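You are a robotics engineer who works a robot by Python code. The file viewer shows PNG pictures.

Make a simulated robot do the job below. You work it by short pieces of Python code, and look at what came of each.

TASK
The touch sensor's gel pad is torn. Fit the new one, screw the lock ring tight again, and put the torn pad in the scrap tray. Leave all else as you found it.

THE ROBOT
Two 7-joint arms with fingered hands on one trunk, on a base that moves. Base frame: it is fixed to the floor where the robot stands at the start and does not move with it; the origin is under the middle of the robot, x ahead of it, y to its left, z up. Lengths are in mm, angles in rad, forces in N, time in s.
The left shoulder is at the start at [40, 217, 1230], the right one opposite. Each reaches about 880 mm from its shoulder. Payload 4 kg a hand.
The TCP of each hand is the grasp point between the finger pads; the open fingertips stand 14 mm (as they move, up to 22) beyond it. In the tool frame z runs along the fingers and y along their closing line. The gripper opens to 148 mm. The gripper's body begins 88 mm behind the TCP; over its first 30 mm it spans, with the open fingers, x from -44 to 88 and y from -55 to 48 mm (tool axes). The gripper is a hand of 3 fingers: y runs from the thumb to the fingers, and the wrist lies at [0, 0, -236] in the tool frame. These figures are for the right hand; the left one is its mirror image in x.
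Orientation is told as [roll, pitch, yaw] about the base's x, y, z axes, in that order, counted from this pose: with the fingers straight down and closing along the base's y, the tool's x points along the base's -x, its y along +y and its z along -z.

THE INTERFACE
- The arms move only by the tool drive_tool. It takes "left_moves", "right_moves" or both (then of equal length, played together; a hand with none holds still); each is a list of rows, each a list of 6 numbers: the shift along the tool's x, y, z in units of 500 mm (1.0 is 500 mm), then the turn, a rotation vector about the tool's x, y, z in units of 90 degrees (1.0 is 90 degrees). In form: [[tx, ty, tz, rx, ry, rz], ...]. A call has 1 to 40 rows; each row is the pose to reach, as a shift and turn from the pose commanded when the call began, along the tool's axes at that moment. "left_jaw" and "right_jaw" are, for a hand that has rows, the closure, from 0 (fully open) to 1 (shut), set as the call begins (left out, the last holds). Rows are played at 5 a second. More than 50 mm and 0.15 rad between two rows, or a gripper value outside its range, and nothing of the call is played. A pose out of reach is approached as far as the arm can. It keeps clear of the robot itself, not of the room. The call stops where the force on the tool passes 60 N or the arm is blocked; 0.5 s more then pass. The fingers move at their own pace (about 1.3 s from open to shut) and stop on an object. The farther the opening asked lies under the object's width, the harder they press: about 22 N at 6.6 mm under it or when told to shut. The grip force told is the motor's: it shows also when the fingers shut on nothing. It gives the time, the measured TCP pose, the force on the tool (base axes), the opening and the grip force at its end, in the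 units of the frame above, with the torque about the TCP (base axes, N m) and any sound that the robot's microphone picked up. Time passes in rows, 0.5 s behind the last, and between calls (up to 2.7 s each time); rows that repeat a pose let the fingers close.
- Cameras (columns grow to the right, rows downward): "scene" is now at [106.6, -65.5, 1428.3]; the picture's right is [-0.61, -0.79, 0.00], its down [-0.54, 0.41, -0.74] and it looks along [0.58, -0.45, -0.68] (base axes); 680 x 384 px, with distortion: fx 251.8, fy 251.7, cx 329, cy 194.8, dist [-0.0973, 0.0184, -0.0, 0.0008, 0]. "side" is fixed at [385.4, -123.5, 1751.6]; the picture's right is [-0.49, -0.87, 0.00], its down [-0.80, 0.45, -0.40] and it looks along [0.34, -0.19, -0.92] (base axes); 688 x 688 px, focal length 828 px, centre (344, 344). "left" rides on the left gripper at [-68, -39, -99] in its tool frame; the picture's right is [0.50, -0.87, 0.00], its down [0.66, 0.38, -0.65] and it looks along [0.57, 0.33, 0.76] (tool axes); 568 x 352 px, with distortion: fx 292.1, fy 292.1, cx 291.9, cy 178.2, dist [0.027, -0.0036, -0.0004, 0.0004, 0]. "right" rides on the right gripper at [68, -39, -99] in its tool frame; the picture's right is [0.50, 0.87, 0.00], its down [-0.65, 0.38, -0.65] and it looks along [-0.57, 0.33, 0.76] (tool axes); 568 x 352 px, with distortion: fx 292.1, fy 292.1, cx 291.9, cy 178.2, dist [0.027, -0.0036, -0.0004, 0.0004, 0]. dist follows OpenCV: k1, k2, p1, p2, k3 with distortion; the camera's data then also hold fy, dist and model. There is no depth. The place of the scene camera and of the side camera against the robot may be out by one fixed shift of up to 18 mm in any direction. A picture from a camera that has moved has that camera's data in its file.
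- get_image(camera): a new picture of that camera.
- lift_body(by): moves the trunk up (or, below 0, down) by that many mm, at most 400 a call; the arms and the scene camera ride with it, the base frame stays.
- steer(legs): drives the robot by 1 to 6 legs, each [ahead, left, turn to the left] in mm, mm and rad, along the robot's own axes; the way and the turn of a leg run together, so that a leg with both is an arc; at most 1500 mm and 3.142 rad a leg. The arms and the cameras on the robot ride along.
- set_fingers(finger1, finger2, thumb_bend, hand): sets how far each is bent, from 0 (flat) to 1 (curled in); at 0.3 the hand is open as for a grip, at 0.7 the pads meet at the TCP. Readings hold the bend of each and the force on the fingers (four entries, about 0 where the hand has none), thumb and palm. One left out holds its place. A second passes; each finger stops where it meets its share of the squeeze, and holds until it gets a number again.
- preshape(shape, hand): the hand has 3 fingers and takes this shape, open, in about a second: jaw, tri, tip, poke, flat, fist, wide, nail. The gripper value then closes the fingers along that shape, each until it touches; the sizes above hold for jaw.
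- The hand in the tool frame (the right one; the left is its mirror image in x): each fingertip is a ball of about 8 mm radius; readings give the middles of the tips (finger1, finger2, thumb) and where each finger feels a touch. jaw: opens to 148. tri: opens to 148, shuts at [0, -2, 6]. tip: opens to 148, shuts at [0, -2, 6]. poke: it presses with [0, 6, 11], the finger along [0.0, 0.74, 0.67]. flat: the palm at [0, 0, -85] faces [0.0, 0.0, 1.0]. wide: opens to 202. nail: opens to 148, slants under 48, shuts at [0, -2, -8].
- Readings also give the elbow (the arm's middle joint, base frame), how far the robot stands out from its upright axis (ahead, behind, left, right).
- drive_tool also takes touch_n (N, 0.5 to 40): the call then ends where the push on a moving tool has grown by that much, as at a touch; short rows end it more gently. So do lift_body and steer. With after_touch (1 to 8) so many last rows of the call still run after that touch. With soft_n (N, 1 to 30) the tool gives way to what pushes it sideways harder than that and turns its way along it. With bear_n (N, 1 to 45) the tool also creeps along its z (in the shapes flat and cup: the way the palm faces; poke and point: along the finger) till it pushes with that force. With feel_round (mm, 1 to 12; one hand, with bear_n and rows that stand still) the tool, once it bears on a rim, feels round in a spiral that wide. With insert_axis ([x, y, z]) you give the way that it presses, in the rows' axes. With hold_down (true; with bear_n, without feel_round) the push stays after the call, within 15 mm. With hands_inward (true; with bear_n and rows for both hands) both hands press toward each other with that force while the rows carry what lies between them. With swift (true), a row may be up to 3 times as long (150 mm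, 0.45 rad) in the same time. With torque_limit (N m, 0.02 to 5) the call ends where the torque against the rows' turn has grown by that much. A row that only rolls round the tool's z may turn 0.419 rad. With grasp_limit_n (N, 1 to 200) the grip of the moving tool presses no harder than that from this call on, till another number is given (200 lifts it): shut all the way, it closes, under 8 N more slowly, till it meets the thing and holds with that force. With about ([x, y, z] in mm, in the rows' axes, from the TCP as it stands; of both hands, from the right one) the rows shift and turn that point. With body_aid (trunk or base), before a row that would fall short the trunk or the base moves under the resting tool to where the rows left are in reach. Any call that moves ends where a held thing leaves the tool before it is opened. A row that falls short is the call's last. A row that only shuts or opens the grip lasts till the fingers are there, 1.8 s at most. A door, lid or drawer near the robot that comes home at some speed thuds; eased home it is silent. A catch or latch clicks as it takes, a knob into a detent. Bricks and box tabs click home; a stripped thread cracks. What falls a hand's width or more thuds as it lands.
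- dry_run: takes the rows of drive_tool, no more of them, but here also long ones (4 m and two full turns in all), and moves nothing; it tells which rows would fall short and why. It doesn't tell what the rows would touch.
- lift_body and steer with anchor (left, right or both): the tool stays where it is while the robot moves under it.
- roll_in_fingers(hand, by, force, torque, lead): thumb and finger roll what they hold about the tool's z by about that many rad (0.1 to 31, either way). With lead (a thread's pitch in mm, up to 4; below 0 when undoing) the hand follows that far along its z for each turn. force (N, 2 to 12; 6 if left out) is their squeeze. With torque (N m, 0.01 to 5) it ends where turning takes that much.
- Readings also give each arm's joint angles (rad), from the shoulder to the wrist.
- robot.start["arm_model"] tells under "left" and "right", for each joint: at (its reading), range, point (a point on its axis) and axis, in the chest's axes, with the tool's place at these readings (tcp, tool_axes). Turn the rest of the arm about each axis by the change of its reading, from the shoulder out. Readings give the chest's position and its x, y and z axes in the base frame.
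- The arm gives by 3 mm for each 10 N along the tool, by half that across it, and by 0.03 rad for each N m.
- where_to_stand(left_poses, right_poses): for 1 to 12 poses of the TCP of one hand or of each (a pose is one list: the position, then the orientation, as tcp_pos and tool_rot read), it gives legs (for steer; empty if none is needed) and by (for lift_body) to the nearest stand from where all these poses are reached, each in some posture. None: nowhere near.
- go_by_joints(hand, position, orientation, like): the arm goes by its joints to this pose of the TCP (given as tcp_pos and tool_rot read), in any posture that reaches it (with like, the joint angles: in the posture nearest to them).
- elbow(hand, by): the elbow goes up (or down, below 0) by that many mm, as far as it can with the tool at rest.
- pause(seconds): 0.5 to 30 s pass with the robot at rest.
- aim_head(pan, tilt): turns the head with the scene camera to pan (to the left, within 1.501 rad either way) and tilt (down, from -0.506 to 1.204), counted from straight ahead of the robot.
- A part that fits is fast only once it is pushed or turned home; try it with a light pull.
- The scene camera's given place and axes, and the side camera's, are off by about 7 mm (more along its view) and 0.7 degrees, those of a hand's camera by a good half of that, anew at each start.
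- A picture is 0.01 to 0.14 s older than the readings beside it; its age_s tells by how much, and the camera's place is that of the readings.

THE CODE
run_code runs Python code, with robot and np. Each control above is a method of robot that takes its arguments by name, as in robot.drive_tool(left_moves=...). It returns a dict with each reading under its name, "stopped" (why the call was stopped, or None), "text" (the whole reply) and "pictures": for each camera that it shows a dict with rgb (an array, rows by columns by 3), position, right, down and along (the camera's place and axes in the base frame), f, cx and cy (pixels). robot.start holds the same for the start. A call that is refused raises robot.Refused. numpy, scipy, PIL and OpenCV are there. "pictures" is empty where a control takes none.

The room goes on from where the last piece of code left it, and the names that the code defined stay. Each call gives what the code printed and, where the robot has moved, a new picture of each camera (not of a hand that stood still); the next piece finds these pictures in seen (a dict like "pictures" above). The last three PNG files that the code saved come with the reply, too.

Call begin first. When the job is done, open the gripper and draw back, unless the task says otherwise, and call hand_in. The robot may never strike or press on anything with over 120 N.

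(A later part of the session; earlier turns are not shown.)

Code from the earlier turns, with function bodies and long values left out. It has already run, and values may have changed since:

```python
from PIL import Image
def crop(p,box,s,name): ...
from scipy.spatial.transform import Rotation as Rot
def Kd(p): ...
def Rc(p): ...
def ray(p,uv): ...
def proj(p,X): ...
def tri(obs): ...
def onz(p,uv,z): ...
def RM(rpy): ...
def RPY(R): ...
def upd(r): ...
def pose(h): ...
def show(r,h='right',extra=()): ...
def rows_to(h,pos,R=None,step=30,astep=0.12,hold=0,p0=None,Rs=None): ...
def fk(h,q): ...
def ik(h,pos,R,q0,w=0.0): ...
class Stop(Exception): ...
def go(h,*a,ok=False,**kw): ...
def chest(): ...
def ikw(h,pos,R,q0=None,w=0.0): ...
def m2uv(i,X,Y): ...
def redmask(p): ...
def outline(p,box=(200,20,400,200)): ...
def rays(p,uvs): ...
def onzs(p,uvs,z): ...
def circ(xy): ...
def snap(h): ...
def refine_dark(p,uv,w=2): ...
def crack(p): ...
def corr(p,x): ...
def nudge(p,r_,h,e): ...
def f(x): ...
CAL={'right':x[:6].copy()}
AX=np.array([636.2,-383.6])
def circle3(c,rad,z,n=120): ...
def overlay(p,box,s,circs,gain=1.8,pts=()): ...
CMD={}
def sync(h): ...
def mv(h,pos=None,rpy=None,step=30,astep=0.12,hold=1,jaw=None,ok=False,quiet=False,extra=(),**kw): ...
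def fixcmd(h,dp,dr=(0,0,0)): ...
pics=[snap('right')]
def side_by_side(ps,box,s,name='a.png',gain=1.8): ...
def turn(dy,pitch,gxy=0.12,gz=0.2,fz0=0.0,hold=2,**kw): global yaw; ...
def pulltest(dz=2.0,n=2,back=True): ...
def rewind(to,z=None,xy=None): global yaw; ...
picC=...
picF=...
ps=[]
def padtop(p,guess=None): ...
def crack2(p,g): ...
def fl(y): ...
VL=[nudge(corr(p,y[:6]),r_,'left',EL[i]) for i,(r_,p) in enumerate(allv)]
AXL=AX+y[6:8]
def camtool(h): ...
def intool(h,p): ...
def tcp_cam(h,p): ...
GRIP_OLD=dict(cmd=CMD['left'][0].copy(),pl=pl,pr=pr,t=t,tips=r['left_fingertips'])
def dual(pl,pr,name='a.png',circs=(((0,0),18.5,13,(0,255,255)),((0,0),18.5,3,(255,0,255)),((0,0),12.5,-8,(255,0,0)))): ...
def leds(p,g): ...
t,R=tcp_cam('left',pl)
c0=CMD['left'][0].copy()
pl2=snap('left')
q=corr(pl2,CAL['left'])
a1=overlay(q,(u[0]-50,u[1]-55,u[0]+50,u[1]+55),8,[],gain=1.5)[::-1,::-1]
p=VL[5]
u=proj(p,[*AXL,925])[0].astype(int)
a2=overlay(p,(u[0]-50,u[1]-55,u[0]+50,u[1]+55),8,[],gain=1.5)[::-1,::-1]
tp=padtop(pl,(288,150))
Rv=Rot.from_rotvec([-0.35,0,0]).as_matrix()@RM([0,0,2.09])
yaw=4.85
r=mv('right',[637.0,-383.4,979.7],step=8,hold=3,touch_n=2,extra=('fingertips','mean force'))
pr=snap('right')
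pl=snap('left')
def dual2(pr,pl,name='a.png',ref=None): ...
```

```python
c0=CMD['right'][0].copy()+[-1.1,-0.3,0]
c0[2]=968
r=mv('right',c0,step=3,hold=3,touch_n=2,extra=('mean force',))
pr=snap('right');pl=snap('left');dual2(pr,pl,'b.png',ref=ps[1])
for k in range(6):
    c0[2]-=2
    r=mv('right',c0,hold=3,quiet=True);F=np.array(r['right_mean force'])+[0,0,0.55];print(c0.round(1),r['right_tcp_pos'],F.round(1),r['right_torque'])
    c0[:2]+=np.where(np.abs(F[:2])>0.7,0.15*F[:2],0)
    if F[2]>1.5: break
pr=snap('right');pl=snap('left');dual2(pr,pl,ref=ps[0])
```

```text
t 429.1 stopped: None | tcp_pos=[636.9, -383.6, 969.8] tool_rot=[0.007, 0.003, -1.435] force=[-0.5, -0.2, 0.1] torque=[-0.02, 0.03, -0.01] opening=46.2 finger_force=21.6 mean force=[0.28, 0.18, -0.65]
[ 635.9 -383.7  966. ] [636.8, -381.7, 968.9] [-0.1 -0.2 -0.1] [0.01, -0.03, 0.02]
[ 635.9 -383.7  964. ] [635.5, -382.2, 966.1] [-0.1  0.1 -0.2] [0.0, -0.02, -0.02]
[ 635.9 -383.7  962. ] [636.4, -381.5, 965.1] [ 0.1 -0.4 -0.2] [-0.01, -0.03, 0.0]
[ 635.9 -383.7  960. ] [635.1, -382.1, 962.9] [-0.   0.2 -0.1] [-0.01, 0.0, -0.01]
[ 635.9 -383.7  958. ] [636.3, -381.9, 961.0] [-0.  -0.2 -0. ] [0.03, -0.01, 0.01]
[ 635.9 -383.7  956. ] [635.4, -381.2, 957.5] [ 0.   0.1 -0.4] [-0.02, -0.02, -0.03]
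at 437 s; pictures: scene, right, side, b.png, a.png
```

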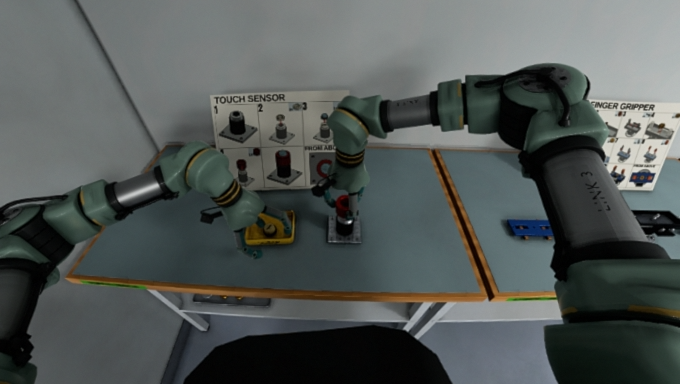

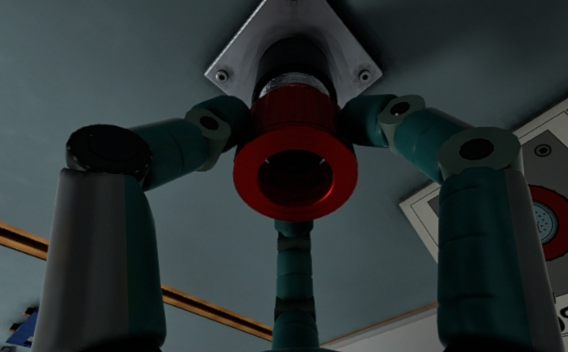

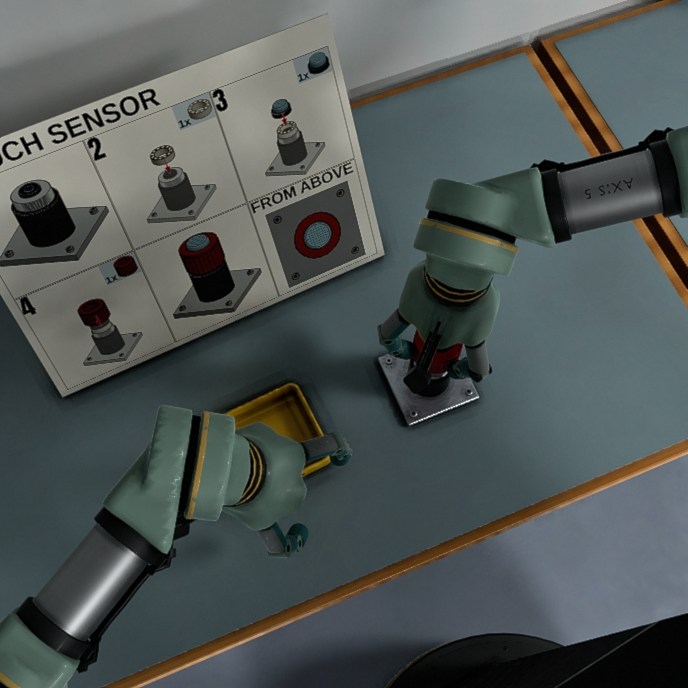

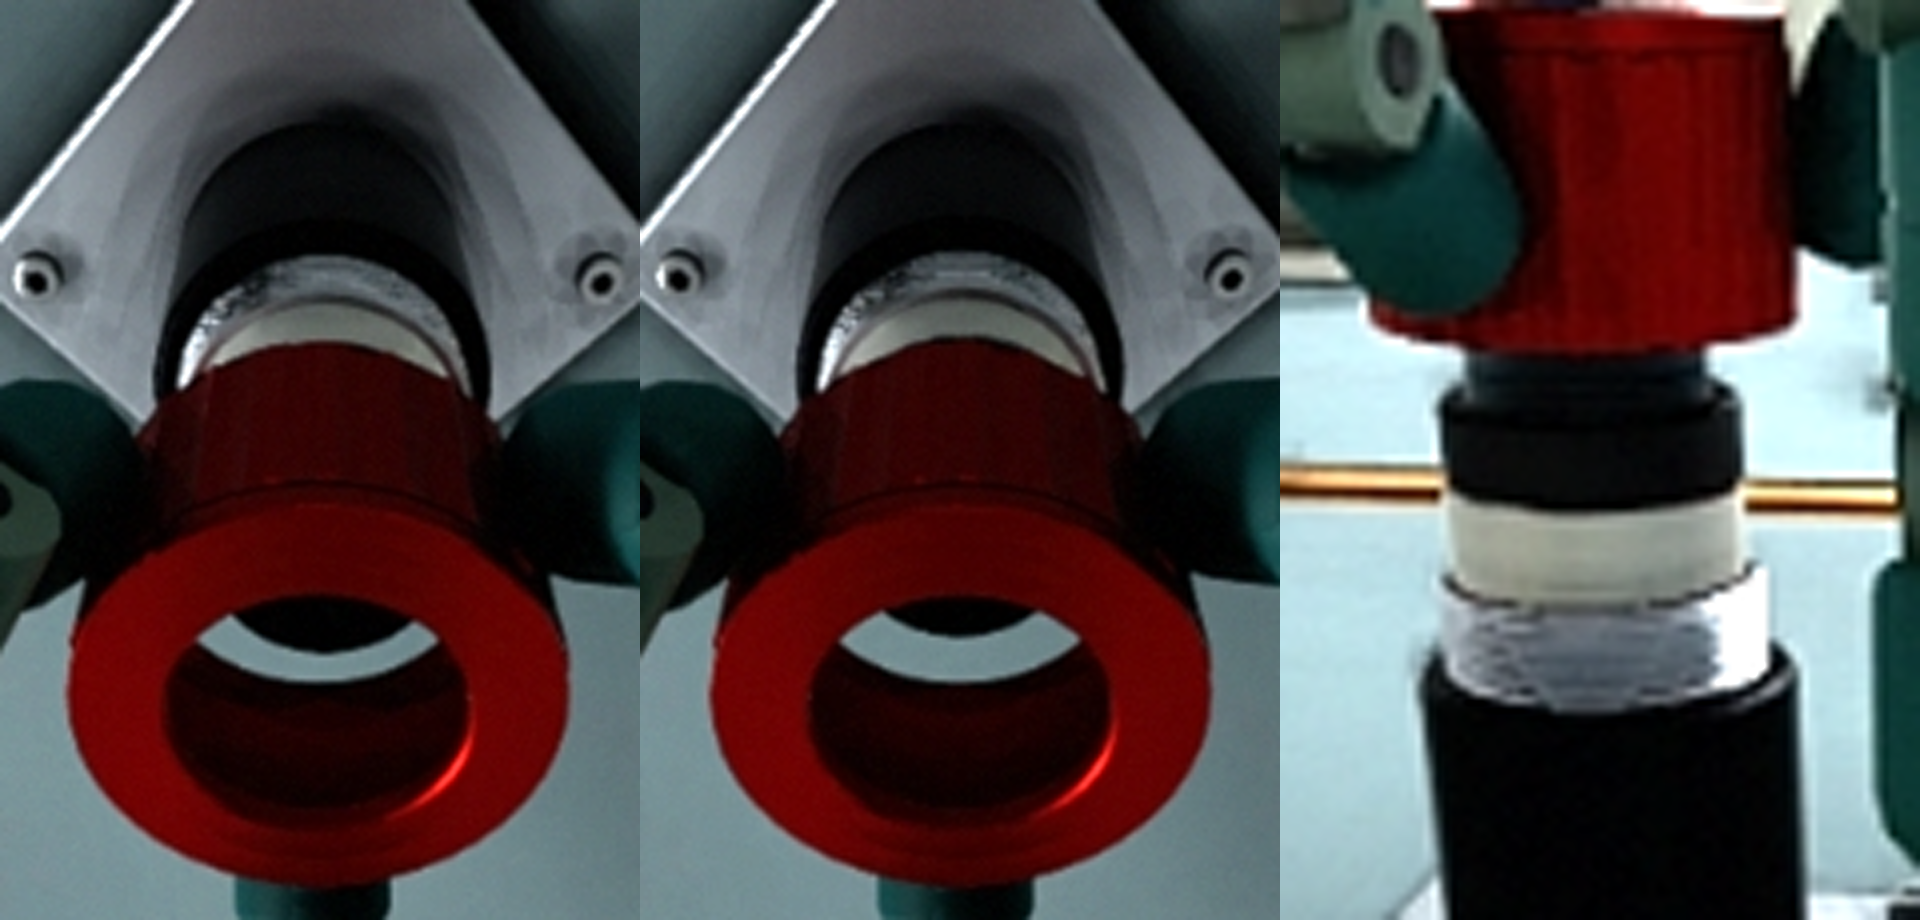

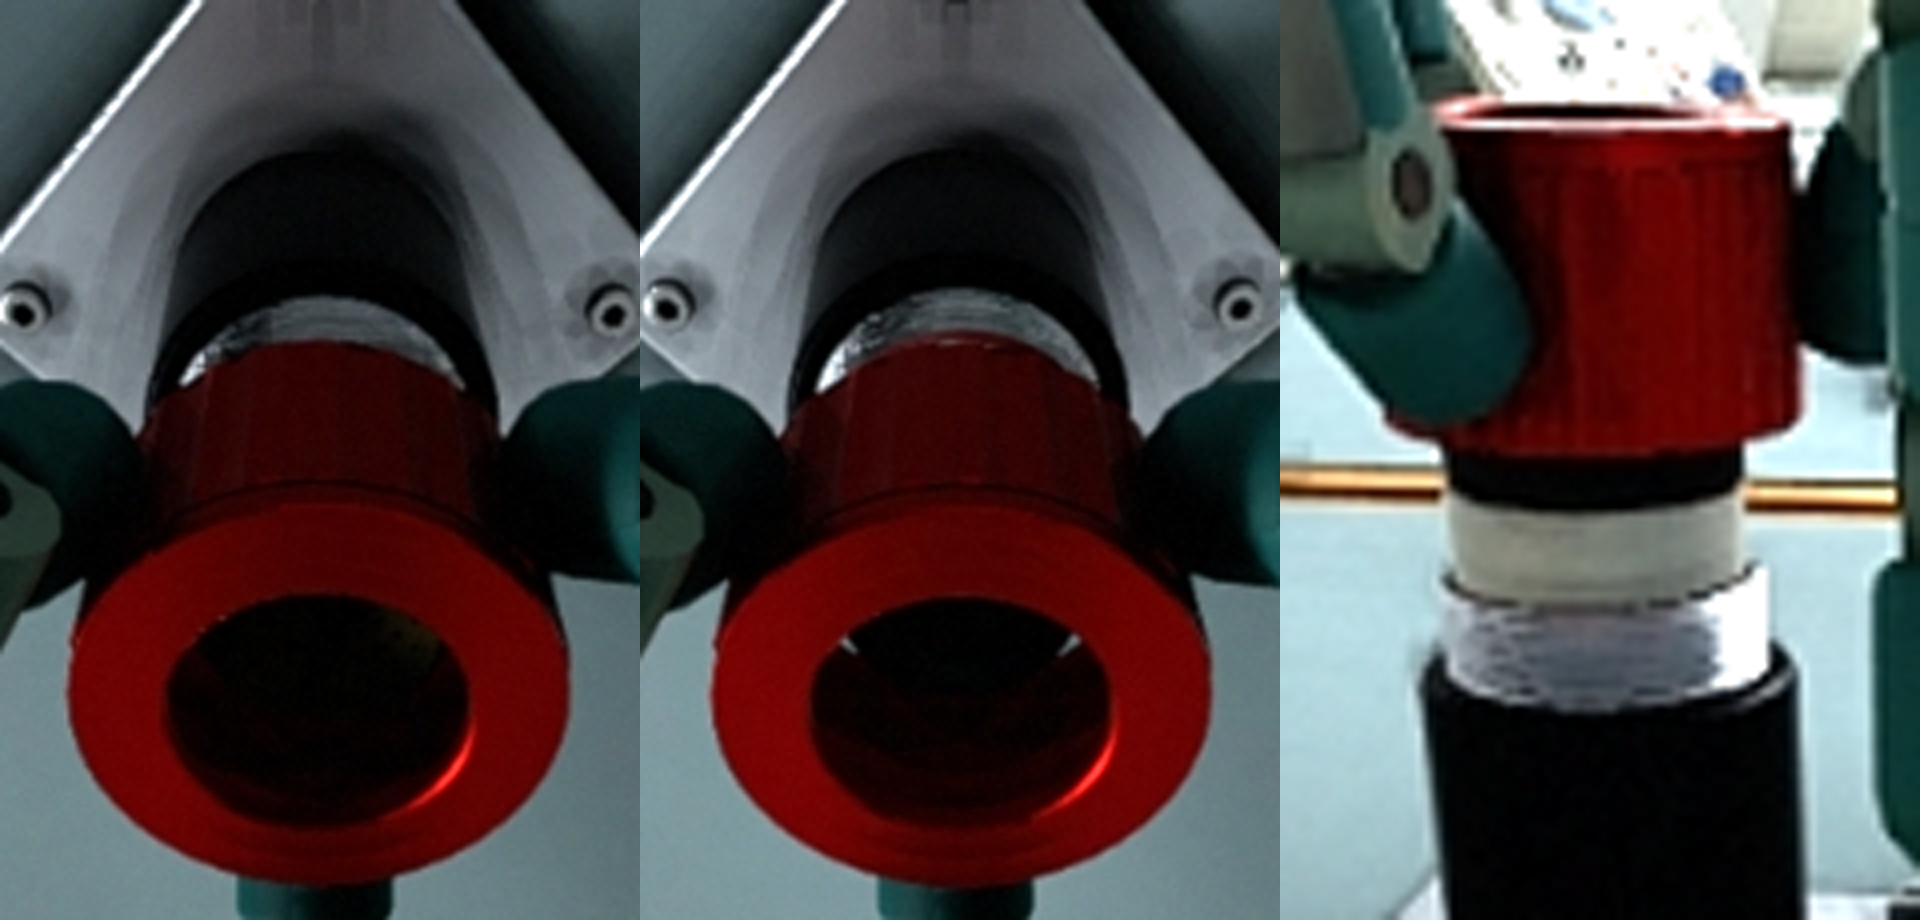

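```python
for k in range(18):
    c0[2]-=2 if c0[2]>943 else 1
    r=mv('right',c0,hold=3,quiet=True);F=np.array(r['right_mean force'])+[0,0,0.6];print(c0.round(1),r['right_tcp_pos'],F.round(1),r['right_torque'])
    c0[:2]+=np.where(np.abs(F[:2])>0.7,0.15*F[:2],0)
    if F[2]>2: break
pr=snap('right');pl=snap('left');dual2(pr,pl,ref=picF)
print(r['right_tool_rot'])
```

```text
[ 635.9 -383.7  954. ] [636.2, -383.1, 955.1] [-0.1 -0.1 -0.1] [-0.01, 0.0, 0.01]
[ 635.9 -383.7  952. ] [636.7, -382.4, 953.7] [ 0.   0.3 -0.2] [0.01, -0.02, 0.02]
[ 635.9 -383.7  950. ] [636.7, -383.5, 953.3] [ 0.1 -0.  -0.4] [-0.01, 0.0, 0.02]
[ 635.9 -383.7  948. ] [636.2, -382.9, 950.6] [-0.3  0.   0. ] [0.01, 0.0, 0.02]
[ 635.9 -383.7  946. ] [635.5, -382.3, 948.1] [0.  0.2 0.1] [0.01, -0.01, 0.03]
[ 635.9 -383.7  944. ] [636.5, -382.8, 946.3] [-0.1 -0.1  0.1] [-0.03, -0.01, 0.03]
[ 635.9 -383.7  942. ] [636.1, -382.9, 945.1] [ 0.1  0.2 -0.1] [0.07, -0.01, 0.01]
[ 635.9 -383.7  941. ] [636.4, -383.3, 944.6] [ 0.2 -0.  -0.1] [0.01, 0.02, -0.01]
[ 635.9 -383.7  940. ] [636.2, -382.4, 942.3] [ 0.  -0.1 -0.4] [0.0, 0.03, -0.01]
[ 635.9 -383.7  939. ] [635.7, -382.7, 941.5] [ 0.1 -0.3 -0.4] [0.03, 0.0, 0.01]
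[ 635.9 -383.7  938. ] [637.2, -382.8, 940.1] [0.1 0.2 0.1] [0.02, -0.01, -0.03]
[ 635.9 -383.7  937. ] [635.8, -382.3, 938.3] [ 0.9 -0.4 -0.1] [0.0, -0.01, 0.01]
[ 636.  -383.7  936. ] [636.1, -383.3, 937.7] [-0.1  0.1 -0.1] [0.0, 0.01, -0.01]
[ 636.  -383.7  935. ] [635.5, -382.3, 937.0] [ 1.9 -0.7  0.5] [-0.02, 0.04, 0.08]
[ 636.3 -383.7  934. ] [635.7, -382.3, 936.9] [ 0.9 -1.6  1.8] [-0.05, 0.04, -0.01]
[ 636.5 -383.9  933. ] [635.7, -382.3, 936.7] [-0.6 -1.2  4.8] [-0.06, 0.05, -0.02]
[0.007, 0.003, -1.435]
at 460 s; pictures: scene, right, side, a.png
```

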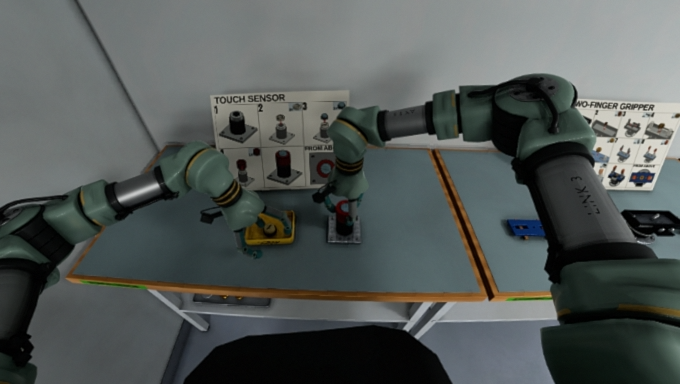

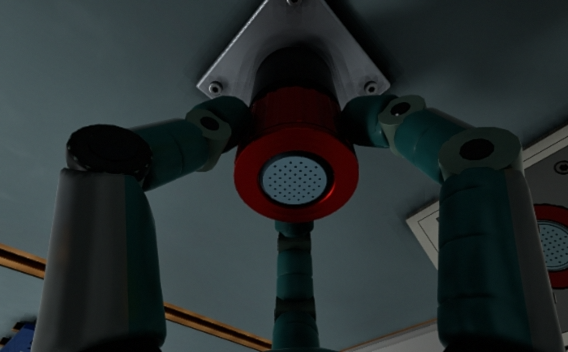

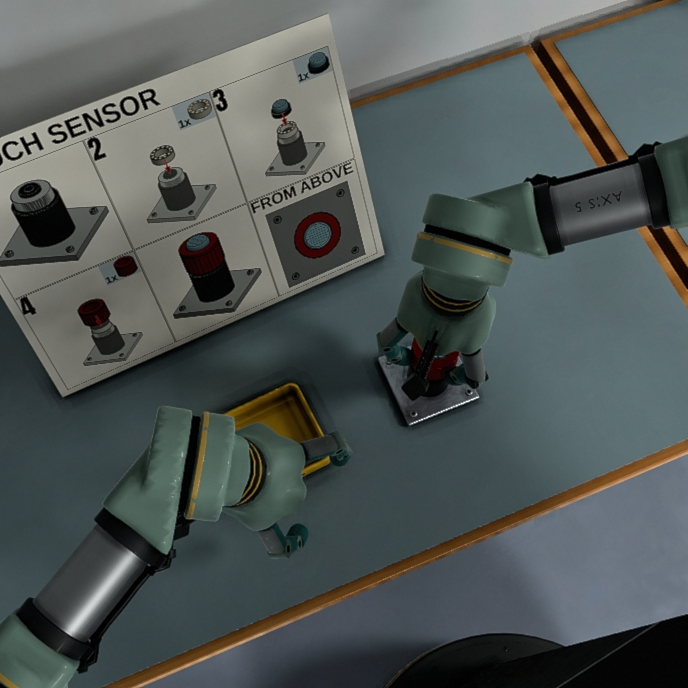

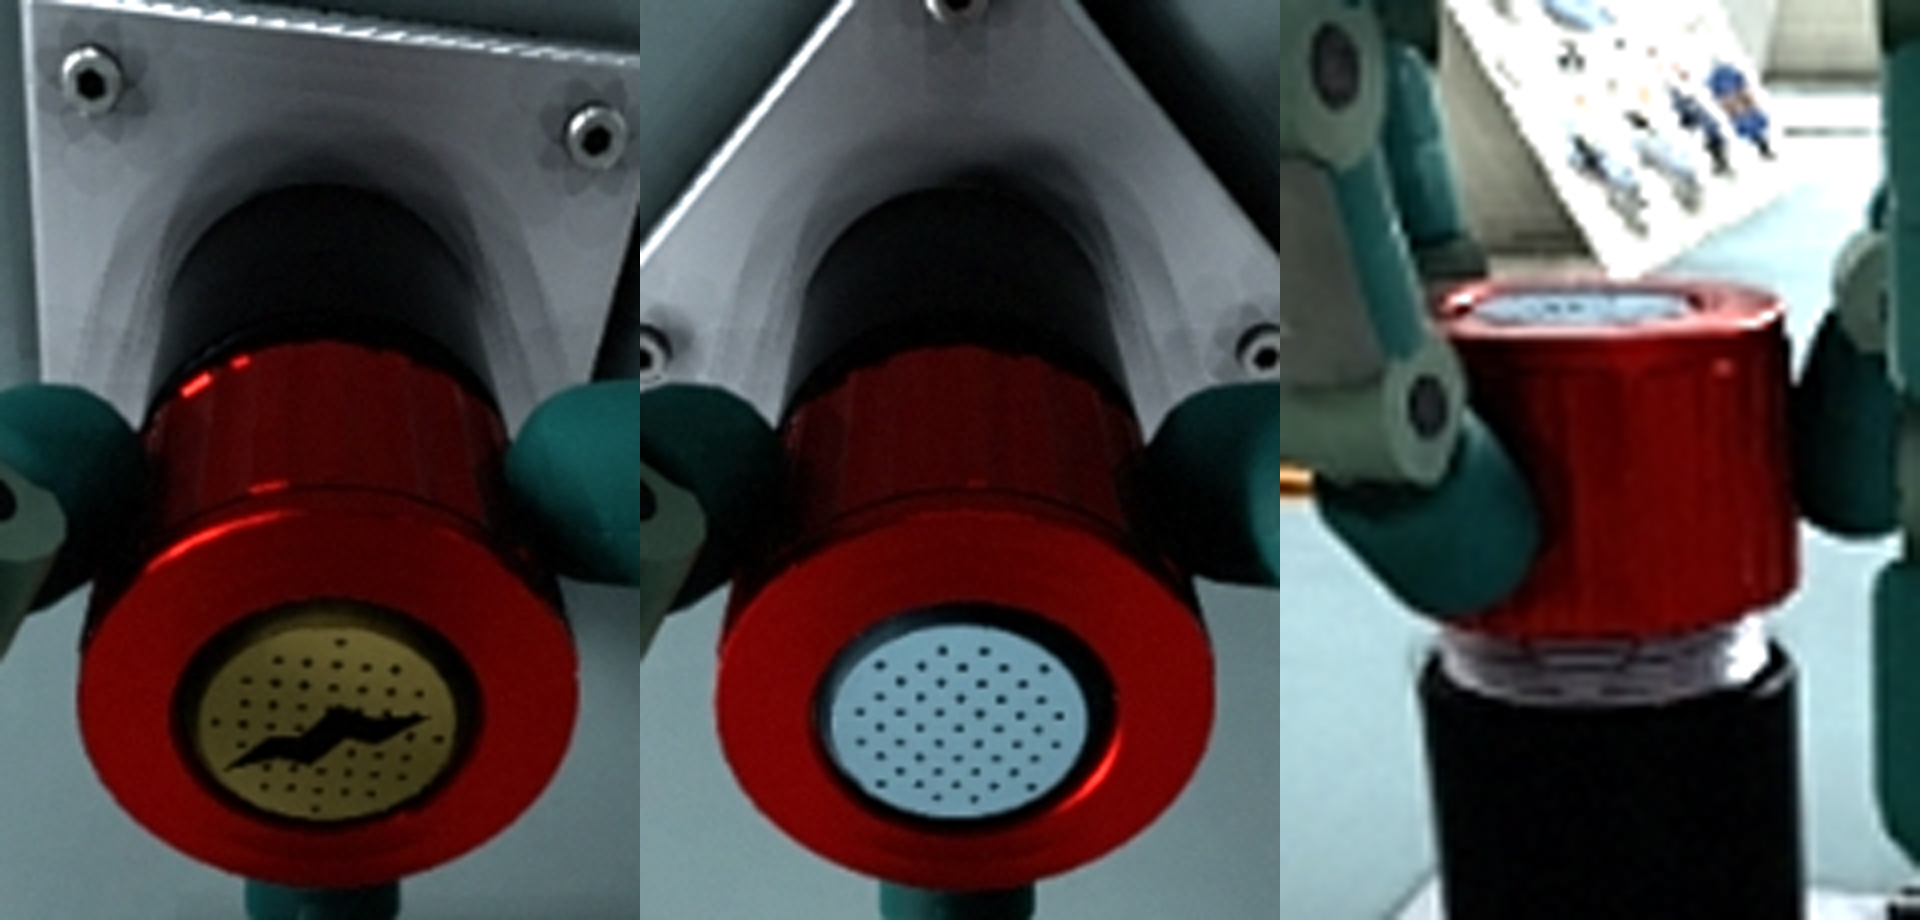

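```python
ON=0
def stroke(n,dy=-0.3,fz0=2.0,tmax=0.15,every=1):
    global ON
    import io,contextlib
    for k in range(n):
        if k%every==0 or k==n-1: r=turn(dy,1.5,hold=3,fz0=fz0,gz=0.15)
        else:
            buf=io.StringIO()
            with contextlib.redirect_stdout(buf): r=turn(dy,1.5,hold=3,fz0=fz0,gz=0.15)
            if abs(r['right_torque'][2])>0.09 or any('sound' in k_ for k_ in r): print(buf.getvalue(),end='')
        ON-=dy
        if abs(r['right_torque'][2])>tmax: print('torque up');return False
    return True
stroke(18)
print('turned on',ON)
pr=snap('right');pl=snap('left');dual2(pr,pl,ref=picF)
```

```text
yaw 4.55 cmd [ 636.39 -384.08  933.26] meas [636.0, -382.3, 936.7] F [-0.6 -1.9  3.1] T [-0.08, 0.03, -0.01] op 46.1  
yaw 4.25 cmd [ 636.33 -384.31  933.35] meas [636.4, -382.6, 937.4] F [ 0.2 -0.8  2.8] T [-0.08, 0.05, -0.01] op 46.0  
yaw 3.95 cmd [ 636.35 -384.41  933.4 ] meas [636.6, -382.7, 937.3] F [ 0.2 -0.6  3.3] T [-0.05, -0.03, 0.03] op 46.0  
yaw 3.65 cmd [ 636.38 -384.47  933.52] meas [636.8, -382.9, 937.3] F [-0.1 -0.   1. ] T [0.0, 0.01, 0.06] op 46.0  
yaw 3.35 cmd [ 636.36 -384.48  933.29] meas [636.6, -383.1, 937.1] F [1.8 1.1 2.6] T [-0.02, 0.0, 0.04] op 46.0  
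yaw 3.05 cmd [ 636.58 -384.35  933.31] meas [637.5, -384.0, 935.9] F [-0.2 -0.4  3.5] T [-0.02, 0.07, 0.04] op 46.0  
yaw 2.75 cmd [ 636.56 -384.39  933.47] meas [637.4, -384.3, 936.0] F [0.4 0.9 0.7] T [-0.03, -0.03, 0.03] op 46.0  
yaw 2.45 cmd [ 636.61 -384.28  933.2 ] meas [637.4, -384.3, 935.9] F [-0.5 -1.   1. ] T [-0.07, -0.02, 0.02] op 46.0  
yaw 2.15 cmd [ 636.55 -384.4   932.99] meas [637.3, -384.4, 935.9] F [-0.3 -1.9  1.4] T [-0.08, -0.01, 0.02] op 46.1  
yaw 1.85 cmd [ 636.51 -384.63  932.83] meas [637.2, -384.5, 935.6] F [-1.4 -2.5  3.3] T [-0.03, 0.01, 0.04] op 46.0  
yaw 1.55 cmd [ 636.35 -384.93  932.95] meas [635.7, -383.5, 935.2] F [-0.1 -2.6  2.4] T [-0.07, -0.02, 0.01] op 46.0  
yaw 1.25 cmd [ 636.34 -385.25  932.95] meas [635.3, -383.8, 935.1] F [ 1.  -0.4  2.2] T [-0.04, 0.0, 0.03] op 46.0  
yaw 0.95 cmd [ 636.46 -385.3   932.91] meas [635.2, -383.8, 935.1] F [0.  1.5 0.8] T [-0.05, -0.05, 0.04] op 46.1  
yaw 0.65 cmd [ 636.46 -385.12  932.66] meas [635.3, -383.8, 934.9] F [-0.6  1.4  2.7] T [-0.07, 0.01, 0.03] op 46.5  
yaw 0.35 cmd [ 636.39 -384.95  932.69] meas [635.2, -383.7, 934.8] F [-0.8  1.1  3. ] T [-0.06, 0.01, 0.03] op 46.3  
yaw 0.05 cmd [ 636.29 -384.82  932.77] meas [635.3, -383.3, 936.3] F [-0.7 -0.8  1.4] T [-0.07, 0.0, 0.03] op 46.3  
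yaw -0.25 cmd [ 636.21 -384.91  932.62] meas [635.2, -383.2, 936.1] F [-1.3 -0.7  2.4] T [-0.09, 0.0, 0.03] op 46.3  
yaw -0.55 cmd [ 636.05 -385.    932.61] meas [635.1, -383.1, 936.0] F [-0.9  0.9  2.9] T [-0.03, 0.04, 0.02] op 46.3  
turned on 5.399999999999999
at 490 s; pictures: scene, right, side, a.png
```

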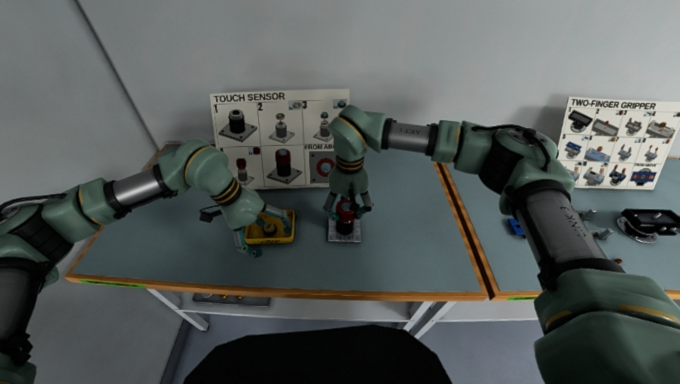

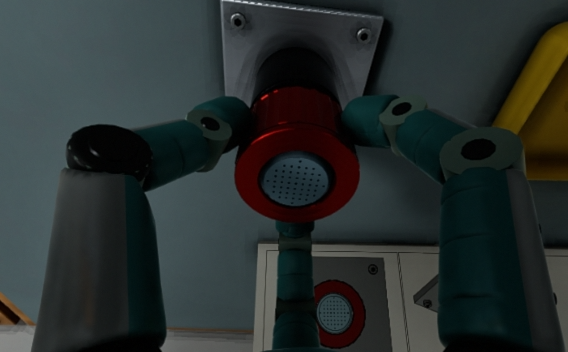

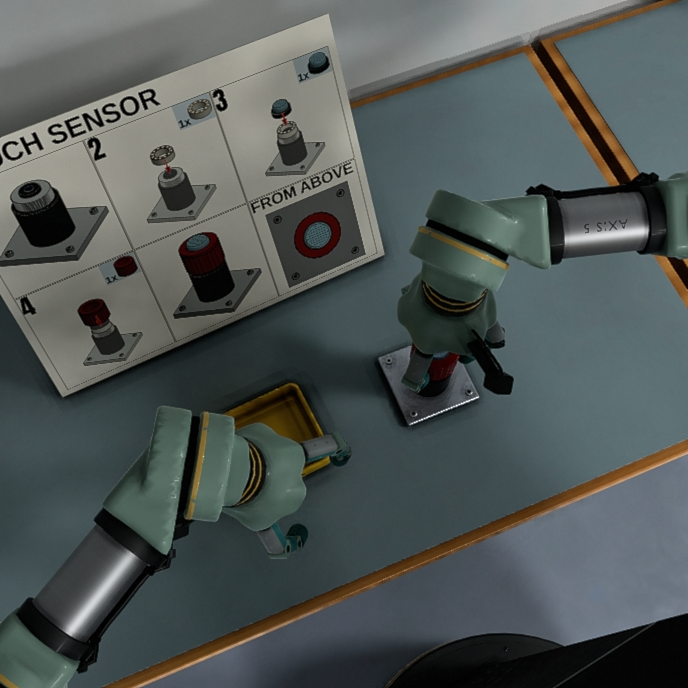

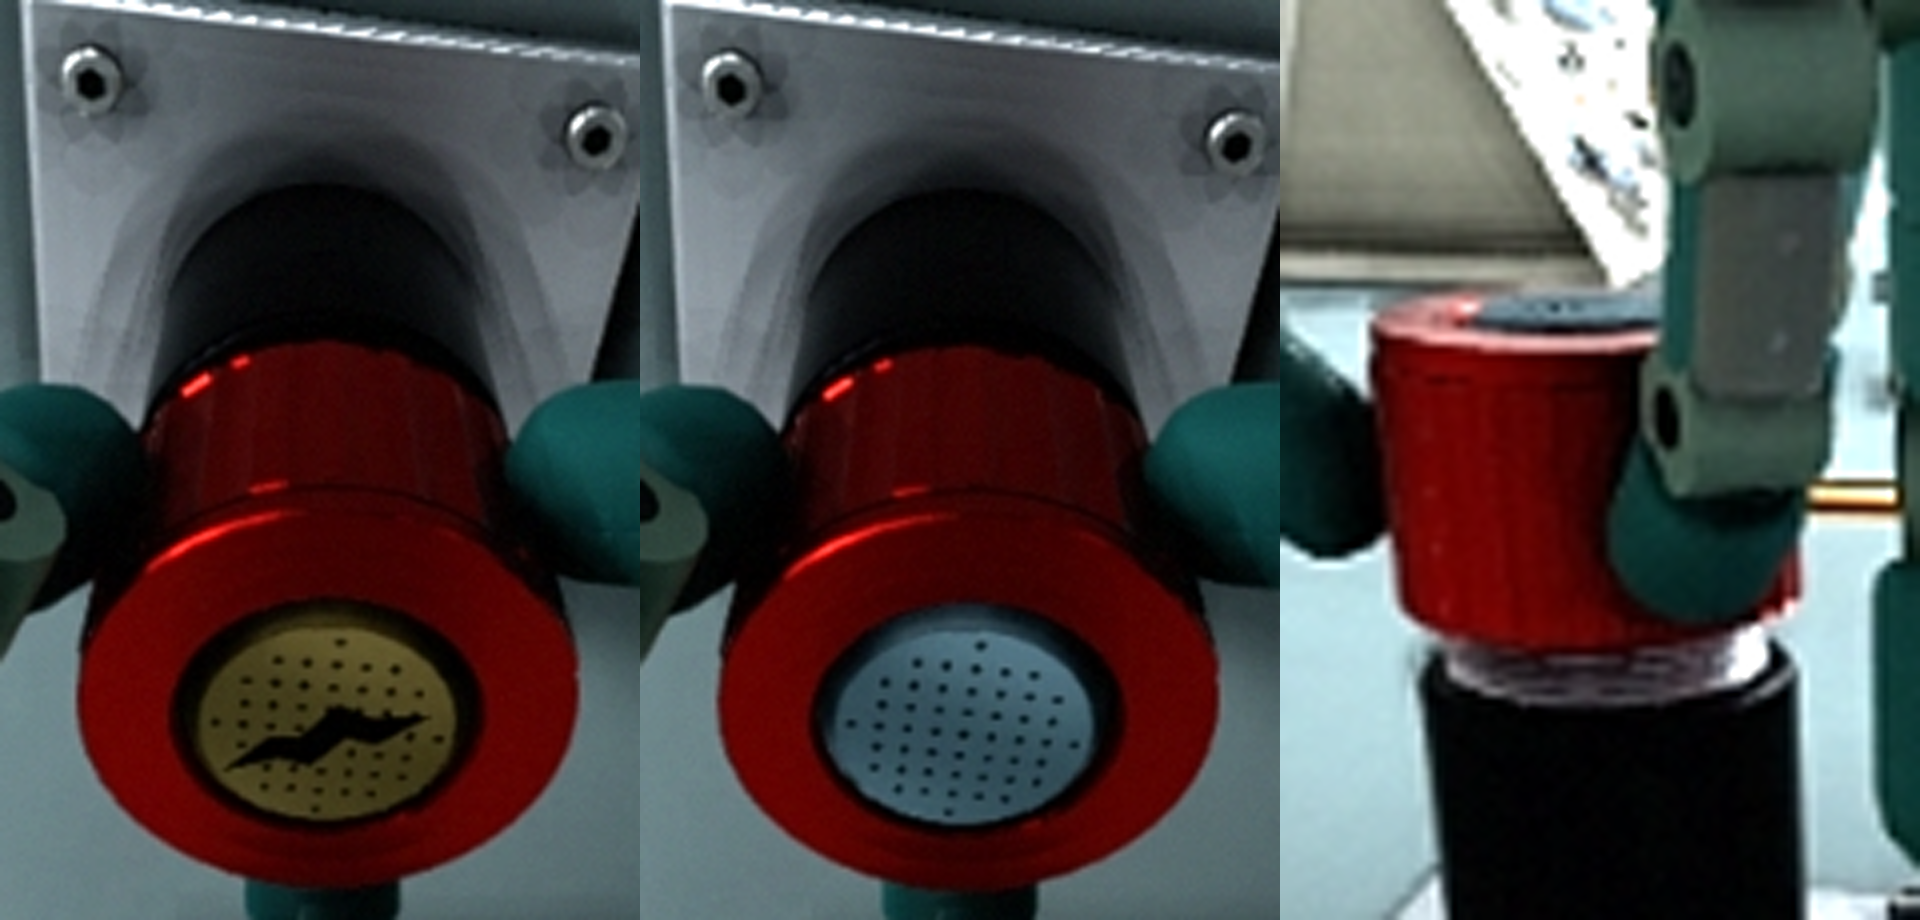

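```python
Fz=pulltest(4,4)
assert Fz<-2.5
mv('right',CMD['right'][0]+[0,0,1.0],hold=1,quiet=True)
for s_ in range(2):
    rewind(4.85,z=CMD['right'][0][2]+0.2,xy=[636.3,-384.5])
    if not stroke(18,fz0=0.8,every=4): break
    print('turned on',ON)
pr=snap('right');pl=snap('left');dual2(pr,pl,ref=picC)
```

```text
pull 1.0 [635.1, -383.1, 936.3] [-0.76, 1.32, -0.91] [[26.2, 15.6, 5.3], [-27.6, 15.0, 4.6], [-0.2, -29.6, 6.3]]
  pull 2.0 [635.1, -383.1, 936.3] [-0.8, 1.49, -1.93] [[26.2, 15.6, 5.3], [-27.6, 15.0, 4.6], [-0.2, -29.6, 6.3]]
  pull 3.0 [635.2, -382.9, 936.5] [-0.97, 0.34, -4.58] [[26.2, 15.6, 5.3], [-27.6, 15.0, 4.6], [-0.2, -29.6, 6.3]]
t 510.3 stopped: None | tcp_pos=[635.3, -384.1, 933.7] tool_rot=[0.002, 0.003, -1.435] force=[-0.5, 0.0, 0.6] torque=[-0.02, 0.02, 0.0] opening=47.7 finger_force=5.6 fingertips=[[28.2, 15.2, 6.4], [-27.9, 16.0, 6.1], [-0.1, -31.3, 6.0]] mean force=[-0.28, 0.3, -0.1]
t 512.1 stopped: None | tcp_pos=[635.3, -384.0, 933.4] tool_rot=[0.0, 0.003, -1.435] force=[-2.5, 0.0, 0.6] torque=[0.0, 0.04, 0.06] opening=46.2 finger_force=22.1 fingertips=[[27.2, 15.2, 5.3], [-28.0, 15.2, 5.3], [0.5, -30.0, 4.7]] mean force=[-1.15, 0.34, 0.08]
yaw 4.55 cmd [ 636.16 -384.46  933.63] meas [635.3, -383.9, 933.4] F [-1.4  0.4  0.1] T [-0.05, 0.01, 0.02] op 46.5  
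yaw 3.35 cmd [ 635.59 -384.2   932.84] meas [635.6, -382.7, 934.9] F [0.6 1.2 0.1] T [0.02, -0.01, 0.06] op 46.5  
yaw 2.15 cmd [ 636.22 -383.72  932.09] meas [637.5, -382.1, 934.2] F [ 0.7 -1.8  1.6] T [-0.03, 0.04, 0.03] op 46.3  
yaw 0.95 cmd [ 636.49 -384.38  931.94] meas [637.6, -384.5, 934.3] F [ 0.7 -1.7  1.3] T [0.02, 0.04, 0.04] op 46.4  
yaw -0.25 cmd [ 636.23 -384.98  931.7 ] meas [636.9, -384.8, 933.6] F [-2.6  1.   0.9] T [-0.07, -0.03, 0.03] op 46.7  
yaw -0.55 cmd [ 635.92 -384.86  931.64] meas [636.7, -384.7, 933.6] F [-1.5  0.6  1.1] T [0.01, -0.03, 0.03] op 46.7  
turned on 10.800000000000004
t 547.8 stopped: None | tcp_pos=[637.4, -384.0, 933.5] tool_rot=[0.002, 0.004, -1.439] force=[0.2, 0.1, 0.4] torque=[0.0, 0.02, -0.03] opening=48.8 finger_force=6.3 fingertips=[[27.5, 16.1, 6.9], [-27.4, 16.2, 3.9], [0.1, -32.4, 5.9]] mean force=[0.16, 0.07, -0.06]
t 549.4 stopped: None | tcp_pos=[636.6, -383.1, 933.7] tool_rot=[0.002, 0.004, -1.44] force=[0.2, -1.2, -1.5] torque=[0.01, -0.02, 0.02] opening=48.9 finger_force=21.6 fingertips=[[27.0, 15.1, 4.6], [-26.4, 15.2, 4.4], [0.3, -30.3, 5.0]] mean force=[0.14, -0.32, -0.06]
yaw 4.55 cmd [ 636.32 -384.54  931.64] meas [636.7, -383.3, 933.7] F [ 0.1 -2.1  0.3] T [0.01, 0.0, 0.06] op 48.9  
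yaw 3.35 cmd [ 636.63 -385.22  930.86] meas [635.2, -383.9, 933.6] F [-1.   0.2 -0.2] T [0.03, 0.0, 0.01] op 48.5  
yaw 2.15 cmd [ 636.12 -385.43  930.13] meas [635.9, -382.4, 932.4] F [-1.2  0.7  0.8] T [-0.01, -0.03, 0.05] op 48.9  
yaw 0.95 cmd [ 635.49 -384.47  929.71] meas [636.2, -383.1, 932.8] F [1.7 1.4 0.6] T [-0.07, 0.0, 0.05] op 48.9  
yaw -0.25 cmd [ 635.79 -383.85  929.73] meas [637.1, -382.4, 931.6] F [-0.7 -0.   0.8] T [0.01, 0.02, 0.01] op 49.3  
yaw -0.55 cmd [ 635.7  -383.85  929.66] meas [637.0, -382.4, 931.5] F [ 1.9 -1.8  0.7] T [-0.03, 0.0, 0.01] op 49.3  
turned on 16.200000000000017
at 572 s; pictures: scene, right, side, a.png
```

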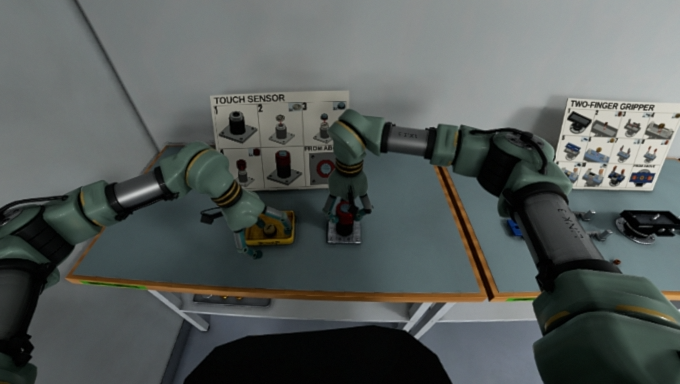

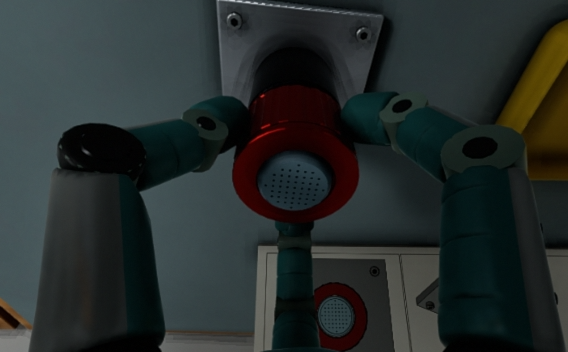

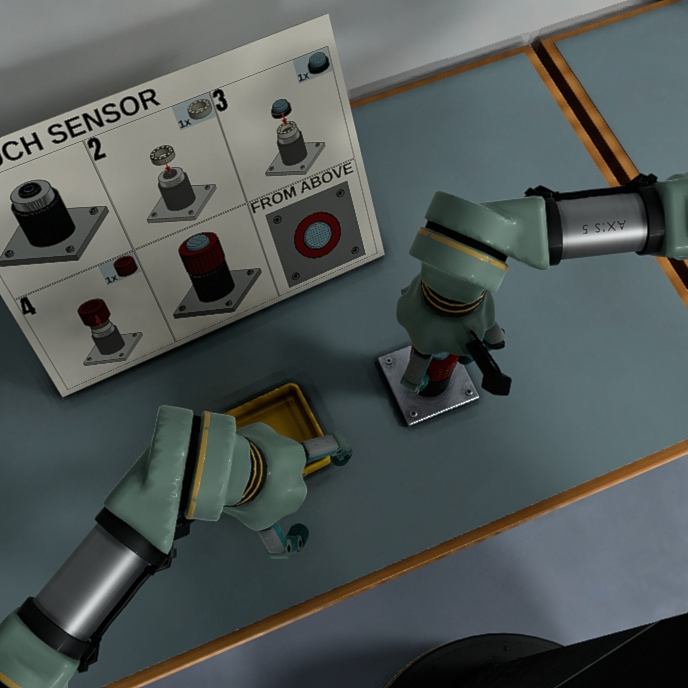

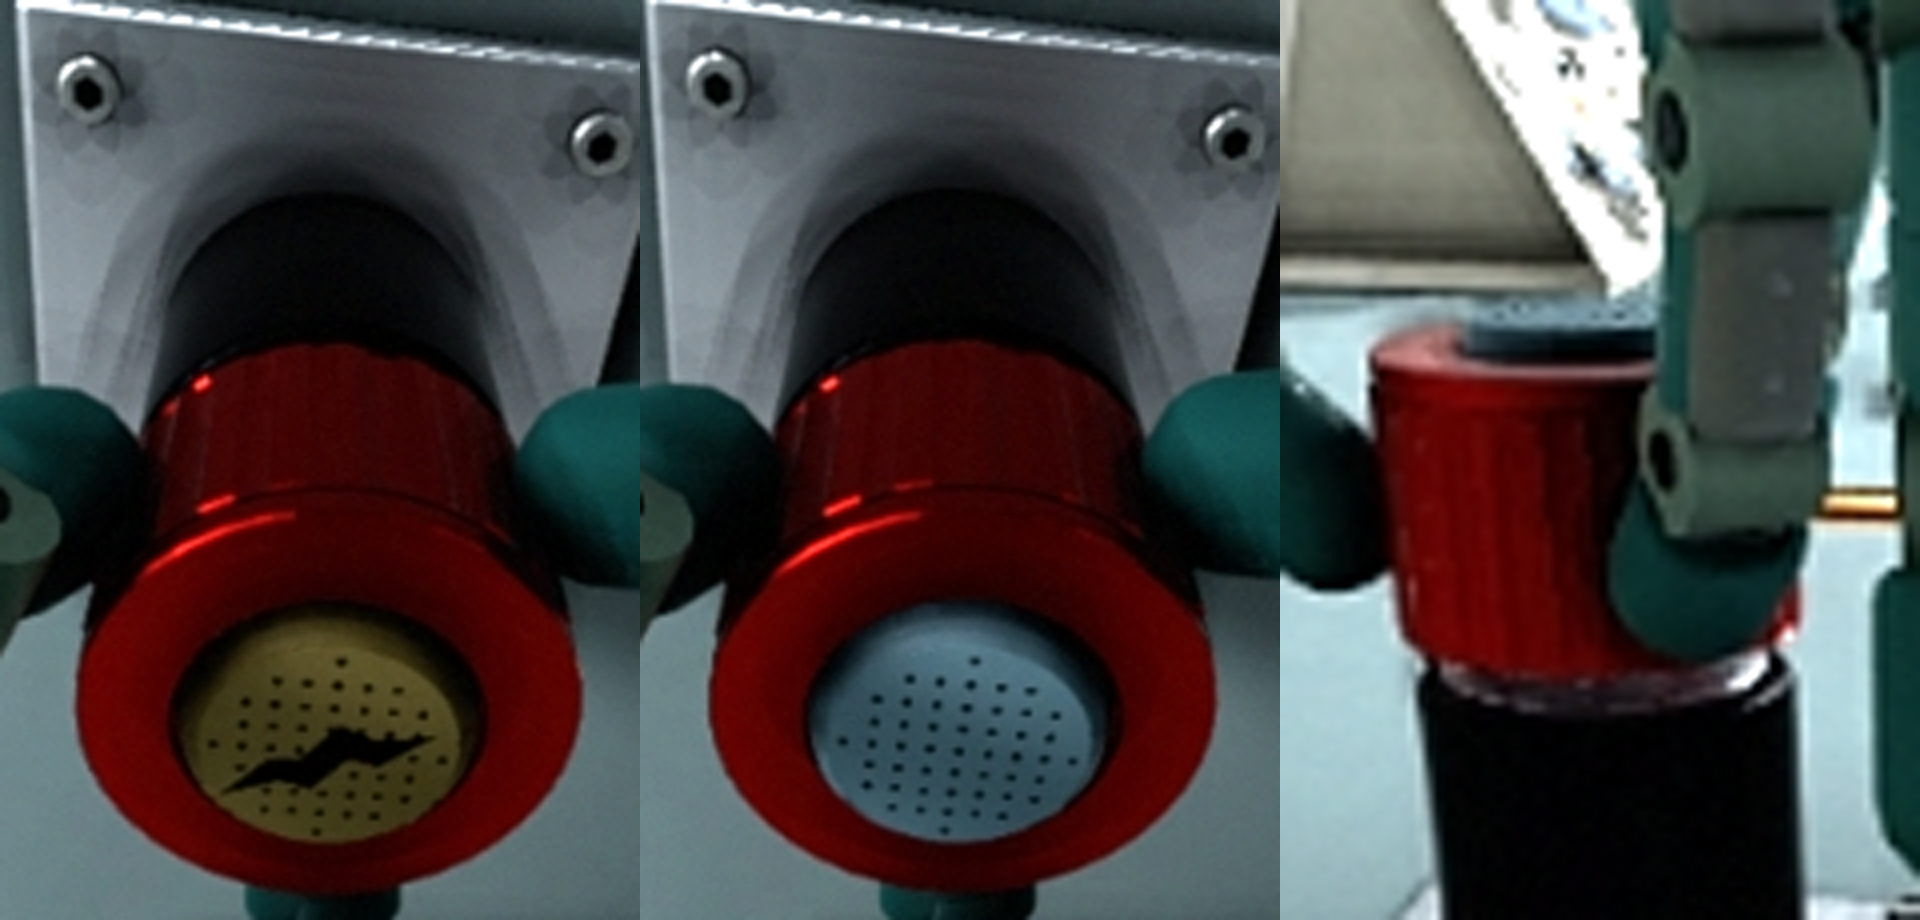

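```python
rewind(4.85,z=CMD['right'][0][2]+0.3,xy=[636.1,-384.5])
okk=stroke(18,fz0=0.8,every=6,tmax=0.12);print('turned on',ON)
if okk:
    rewind(4.85,z=CMD['right'][0][2]+0.3,xy=[636.1,-384.5])
    okk=stroke(8,fz0=0.8,every=4,tmax=0.12)
    if okk: okk=stroke(25,dy=-0.12,fz0=0.8,every=4,tmax=0.12)
print('turned on',ON,'yaw',yaw)
pr=snap('right');pl=snap('left');dual2(pr,pl,ref=pics[0])
```

```text
t 586.3 stopped: None | tcp_pos=[636.9, -382.1, 931.4] tool_rot=[0.007, 0.006, -1.438] force=[0.2, 0.2, 0.1] torque=[0.01, -0.01, -0.04] opening=49.0 finger_force=5.6 fingertips=[[26.9, 15.6, 6.4], [-27.3, 16.1, 5.9], [-0.4, -32.7, 6.4]] mean force=[-0.02, 0.0, 0.09]
t 587.8 stopped: None | tcp_pos=[636.9, -381.8, 931.0] tool_rot=[0.005, 0.008, -1.44] force=[-0.4, 1.6, -0.2] torque=[-0.04, 0.0, -0.03] opening=48.2 finger_force=22.3 fingertips=[[25.0, 14.5, 4.3], [-26.8, 16.1, 5.2], [-0.2, -30.7, 4.8]] mean force=[-0.01, 0.52, -0.27]
yaw 4.55 cmd [ 636.1  -384.44  929.72] meas [637.1, -382.3, 931.0] F [ 1.1  1.4 -0. ] T [0.0, -0.01, 0.04] op 47.7  
yaw 2.75 cmd [ 637.2  -384.76  928.76] meas [637.8, -385.4, 930.2] F [-1.  -1.5  0.5] T [-0.02, 0.04, -0.01] op 47.8  
yaw 0.95 cmd [ 635.96 -385.68  927.77] meas [635.2, -384.6, 930.2] F [-1.8  1.   0.4] T [-0.01, 0.02, 0.06] op 47.7  
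yaw 0.35 cmd [ 635.39 -385.41  927.49] meas [636.1, -382.9, 929.8] F [-1.   2.1  0.6] T [0.01, 0.04, 0.11] op 47.5  
yaw -0.55 cmd [ 635.19 -384.73  927.16] meas [636.8, -381.9, 930.1] F [-0.2  1.7  0.1] T [0.03, 0.03, 0.02] op 47.4  
turned on 21.60000000000003
t 622.9 stopped: None | tcp_pos=[637.3, -382.7, 929.9] tool_rot=[0.001, 0.005, -1.438] force=[-0.1, 0.1, 0.0] torque=[-0.02, 0.01, -0.01] opening=49.6 finger_force=6.0 fingertips=[[27.1, 15.4, 6.2], [-27.6, 15.9, 5.7], [-0.5, -32.3, 4.6]] mean force=[0.21, 0.04, -0.02]
t 624.0 stopped: None | tcp_pos=[636.5, -382.3, 929.4] tool_rot=[0.001, 0.005, -1.438] force=[-0.1, 0.5, -0.1] torque=[-0.02, 0.03, 0.03] opening=48.7 finger_force=22.2 fingertips=[[25.4, 15.3, 5.4], [-26.4, 16.5, 4.9], [0.3, -31.4, 5.3]] mean force=[0.36, 0.23, -0.23]
yaw 4.55 cmd [ 636.14 -384.47  927.23] meas [636.7, -382.5, 929.4] F [0.  1.1 0. ] T [0.01, -0.01, -0.01] op 48.6  
yaw 3.35 cmd [ 636.68 -384.35  926.55] meas [637.5, -383.8, 929.2] F [ 1.1 -1.7  0.1] T [-0.05, -0.01, 0.02] op 48.5  
yaw 2.45 cmd [ 636.49 -385.11  925.98] meas [636.0, -382.9, 927.8] F [-2.  -1.9  0.4] T [-0.04, 0.01, 0.09] op 48.5  
yaw 2.33 cmd [ 636.25 -385.34  925.9 ] meas [637.4, -384.7, 928.4] F [-2.1 -2.1  0.4] T [-0.01, 0.04, 0.03] op 48.5  
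yaw 1.85 cmd [ 635.37 -385.8   925.96] meas [637.1, -384.7, 928.1] F [-2.3  1.   2.8] T [-0.03, 0.0, 0.05] op 48.8  
yaw 1.61 cmd [ 634.87 -385.77  926.26] meas [635.1, -383.0, 929.0] F [-1.  -0.8  1. ] T [-0.09, -0.02, 0.13] op 48.9  
torque up
turned on 24.840000000000042 yaw 1.6100000000000003
at 640 s; pictures: scene, right, side, a.png
```

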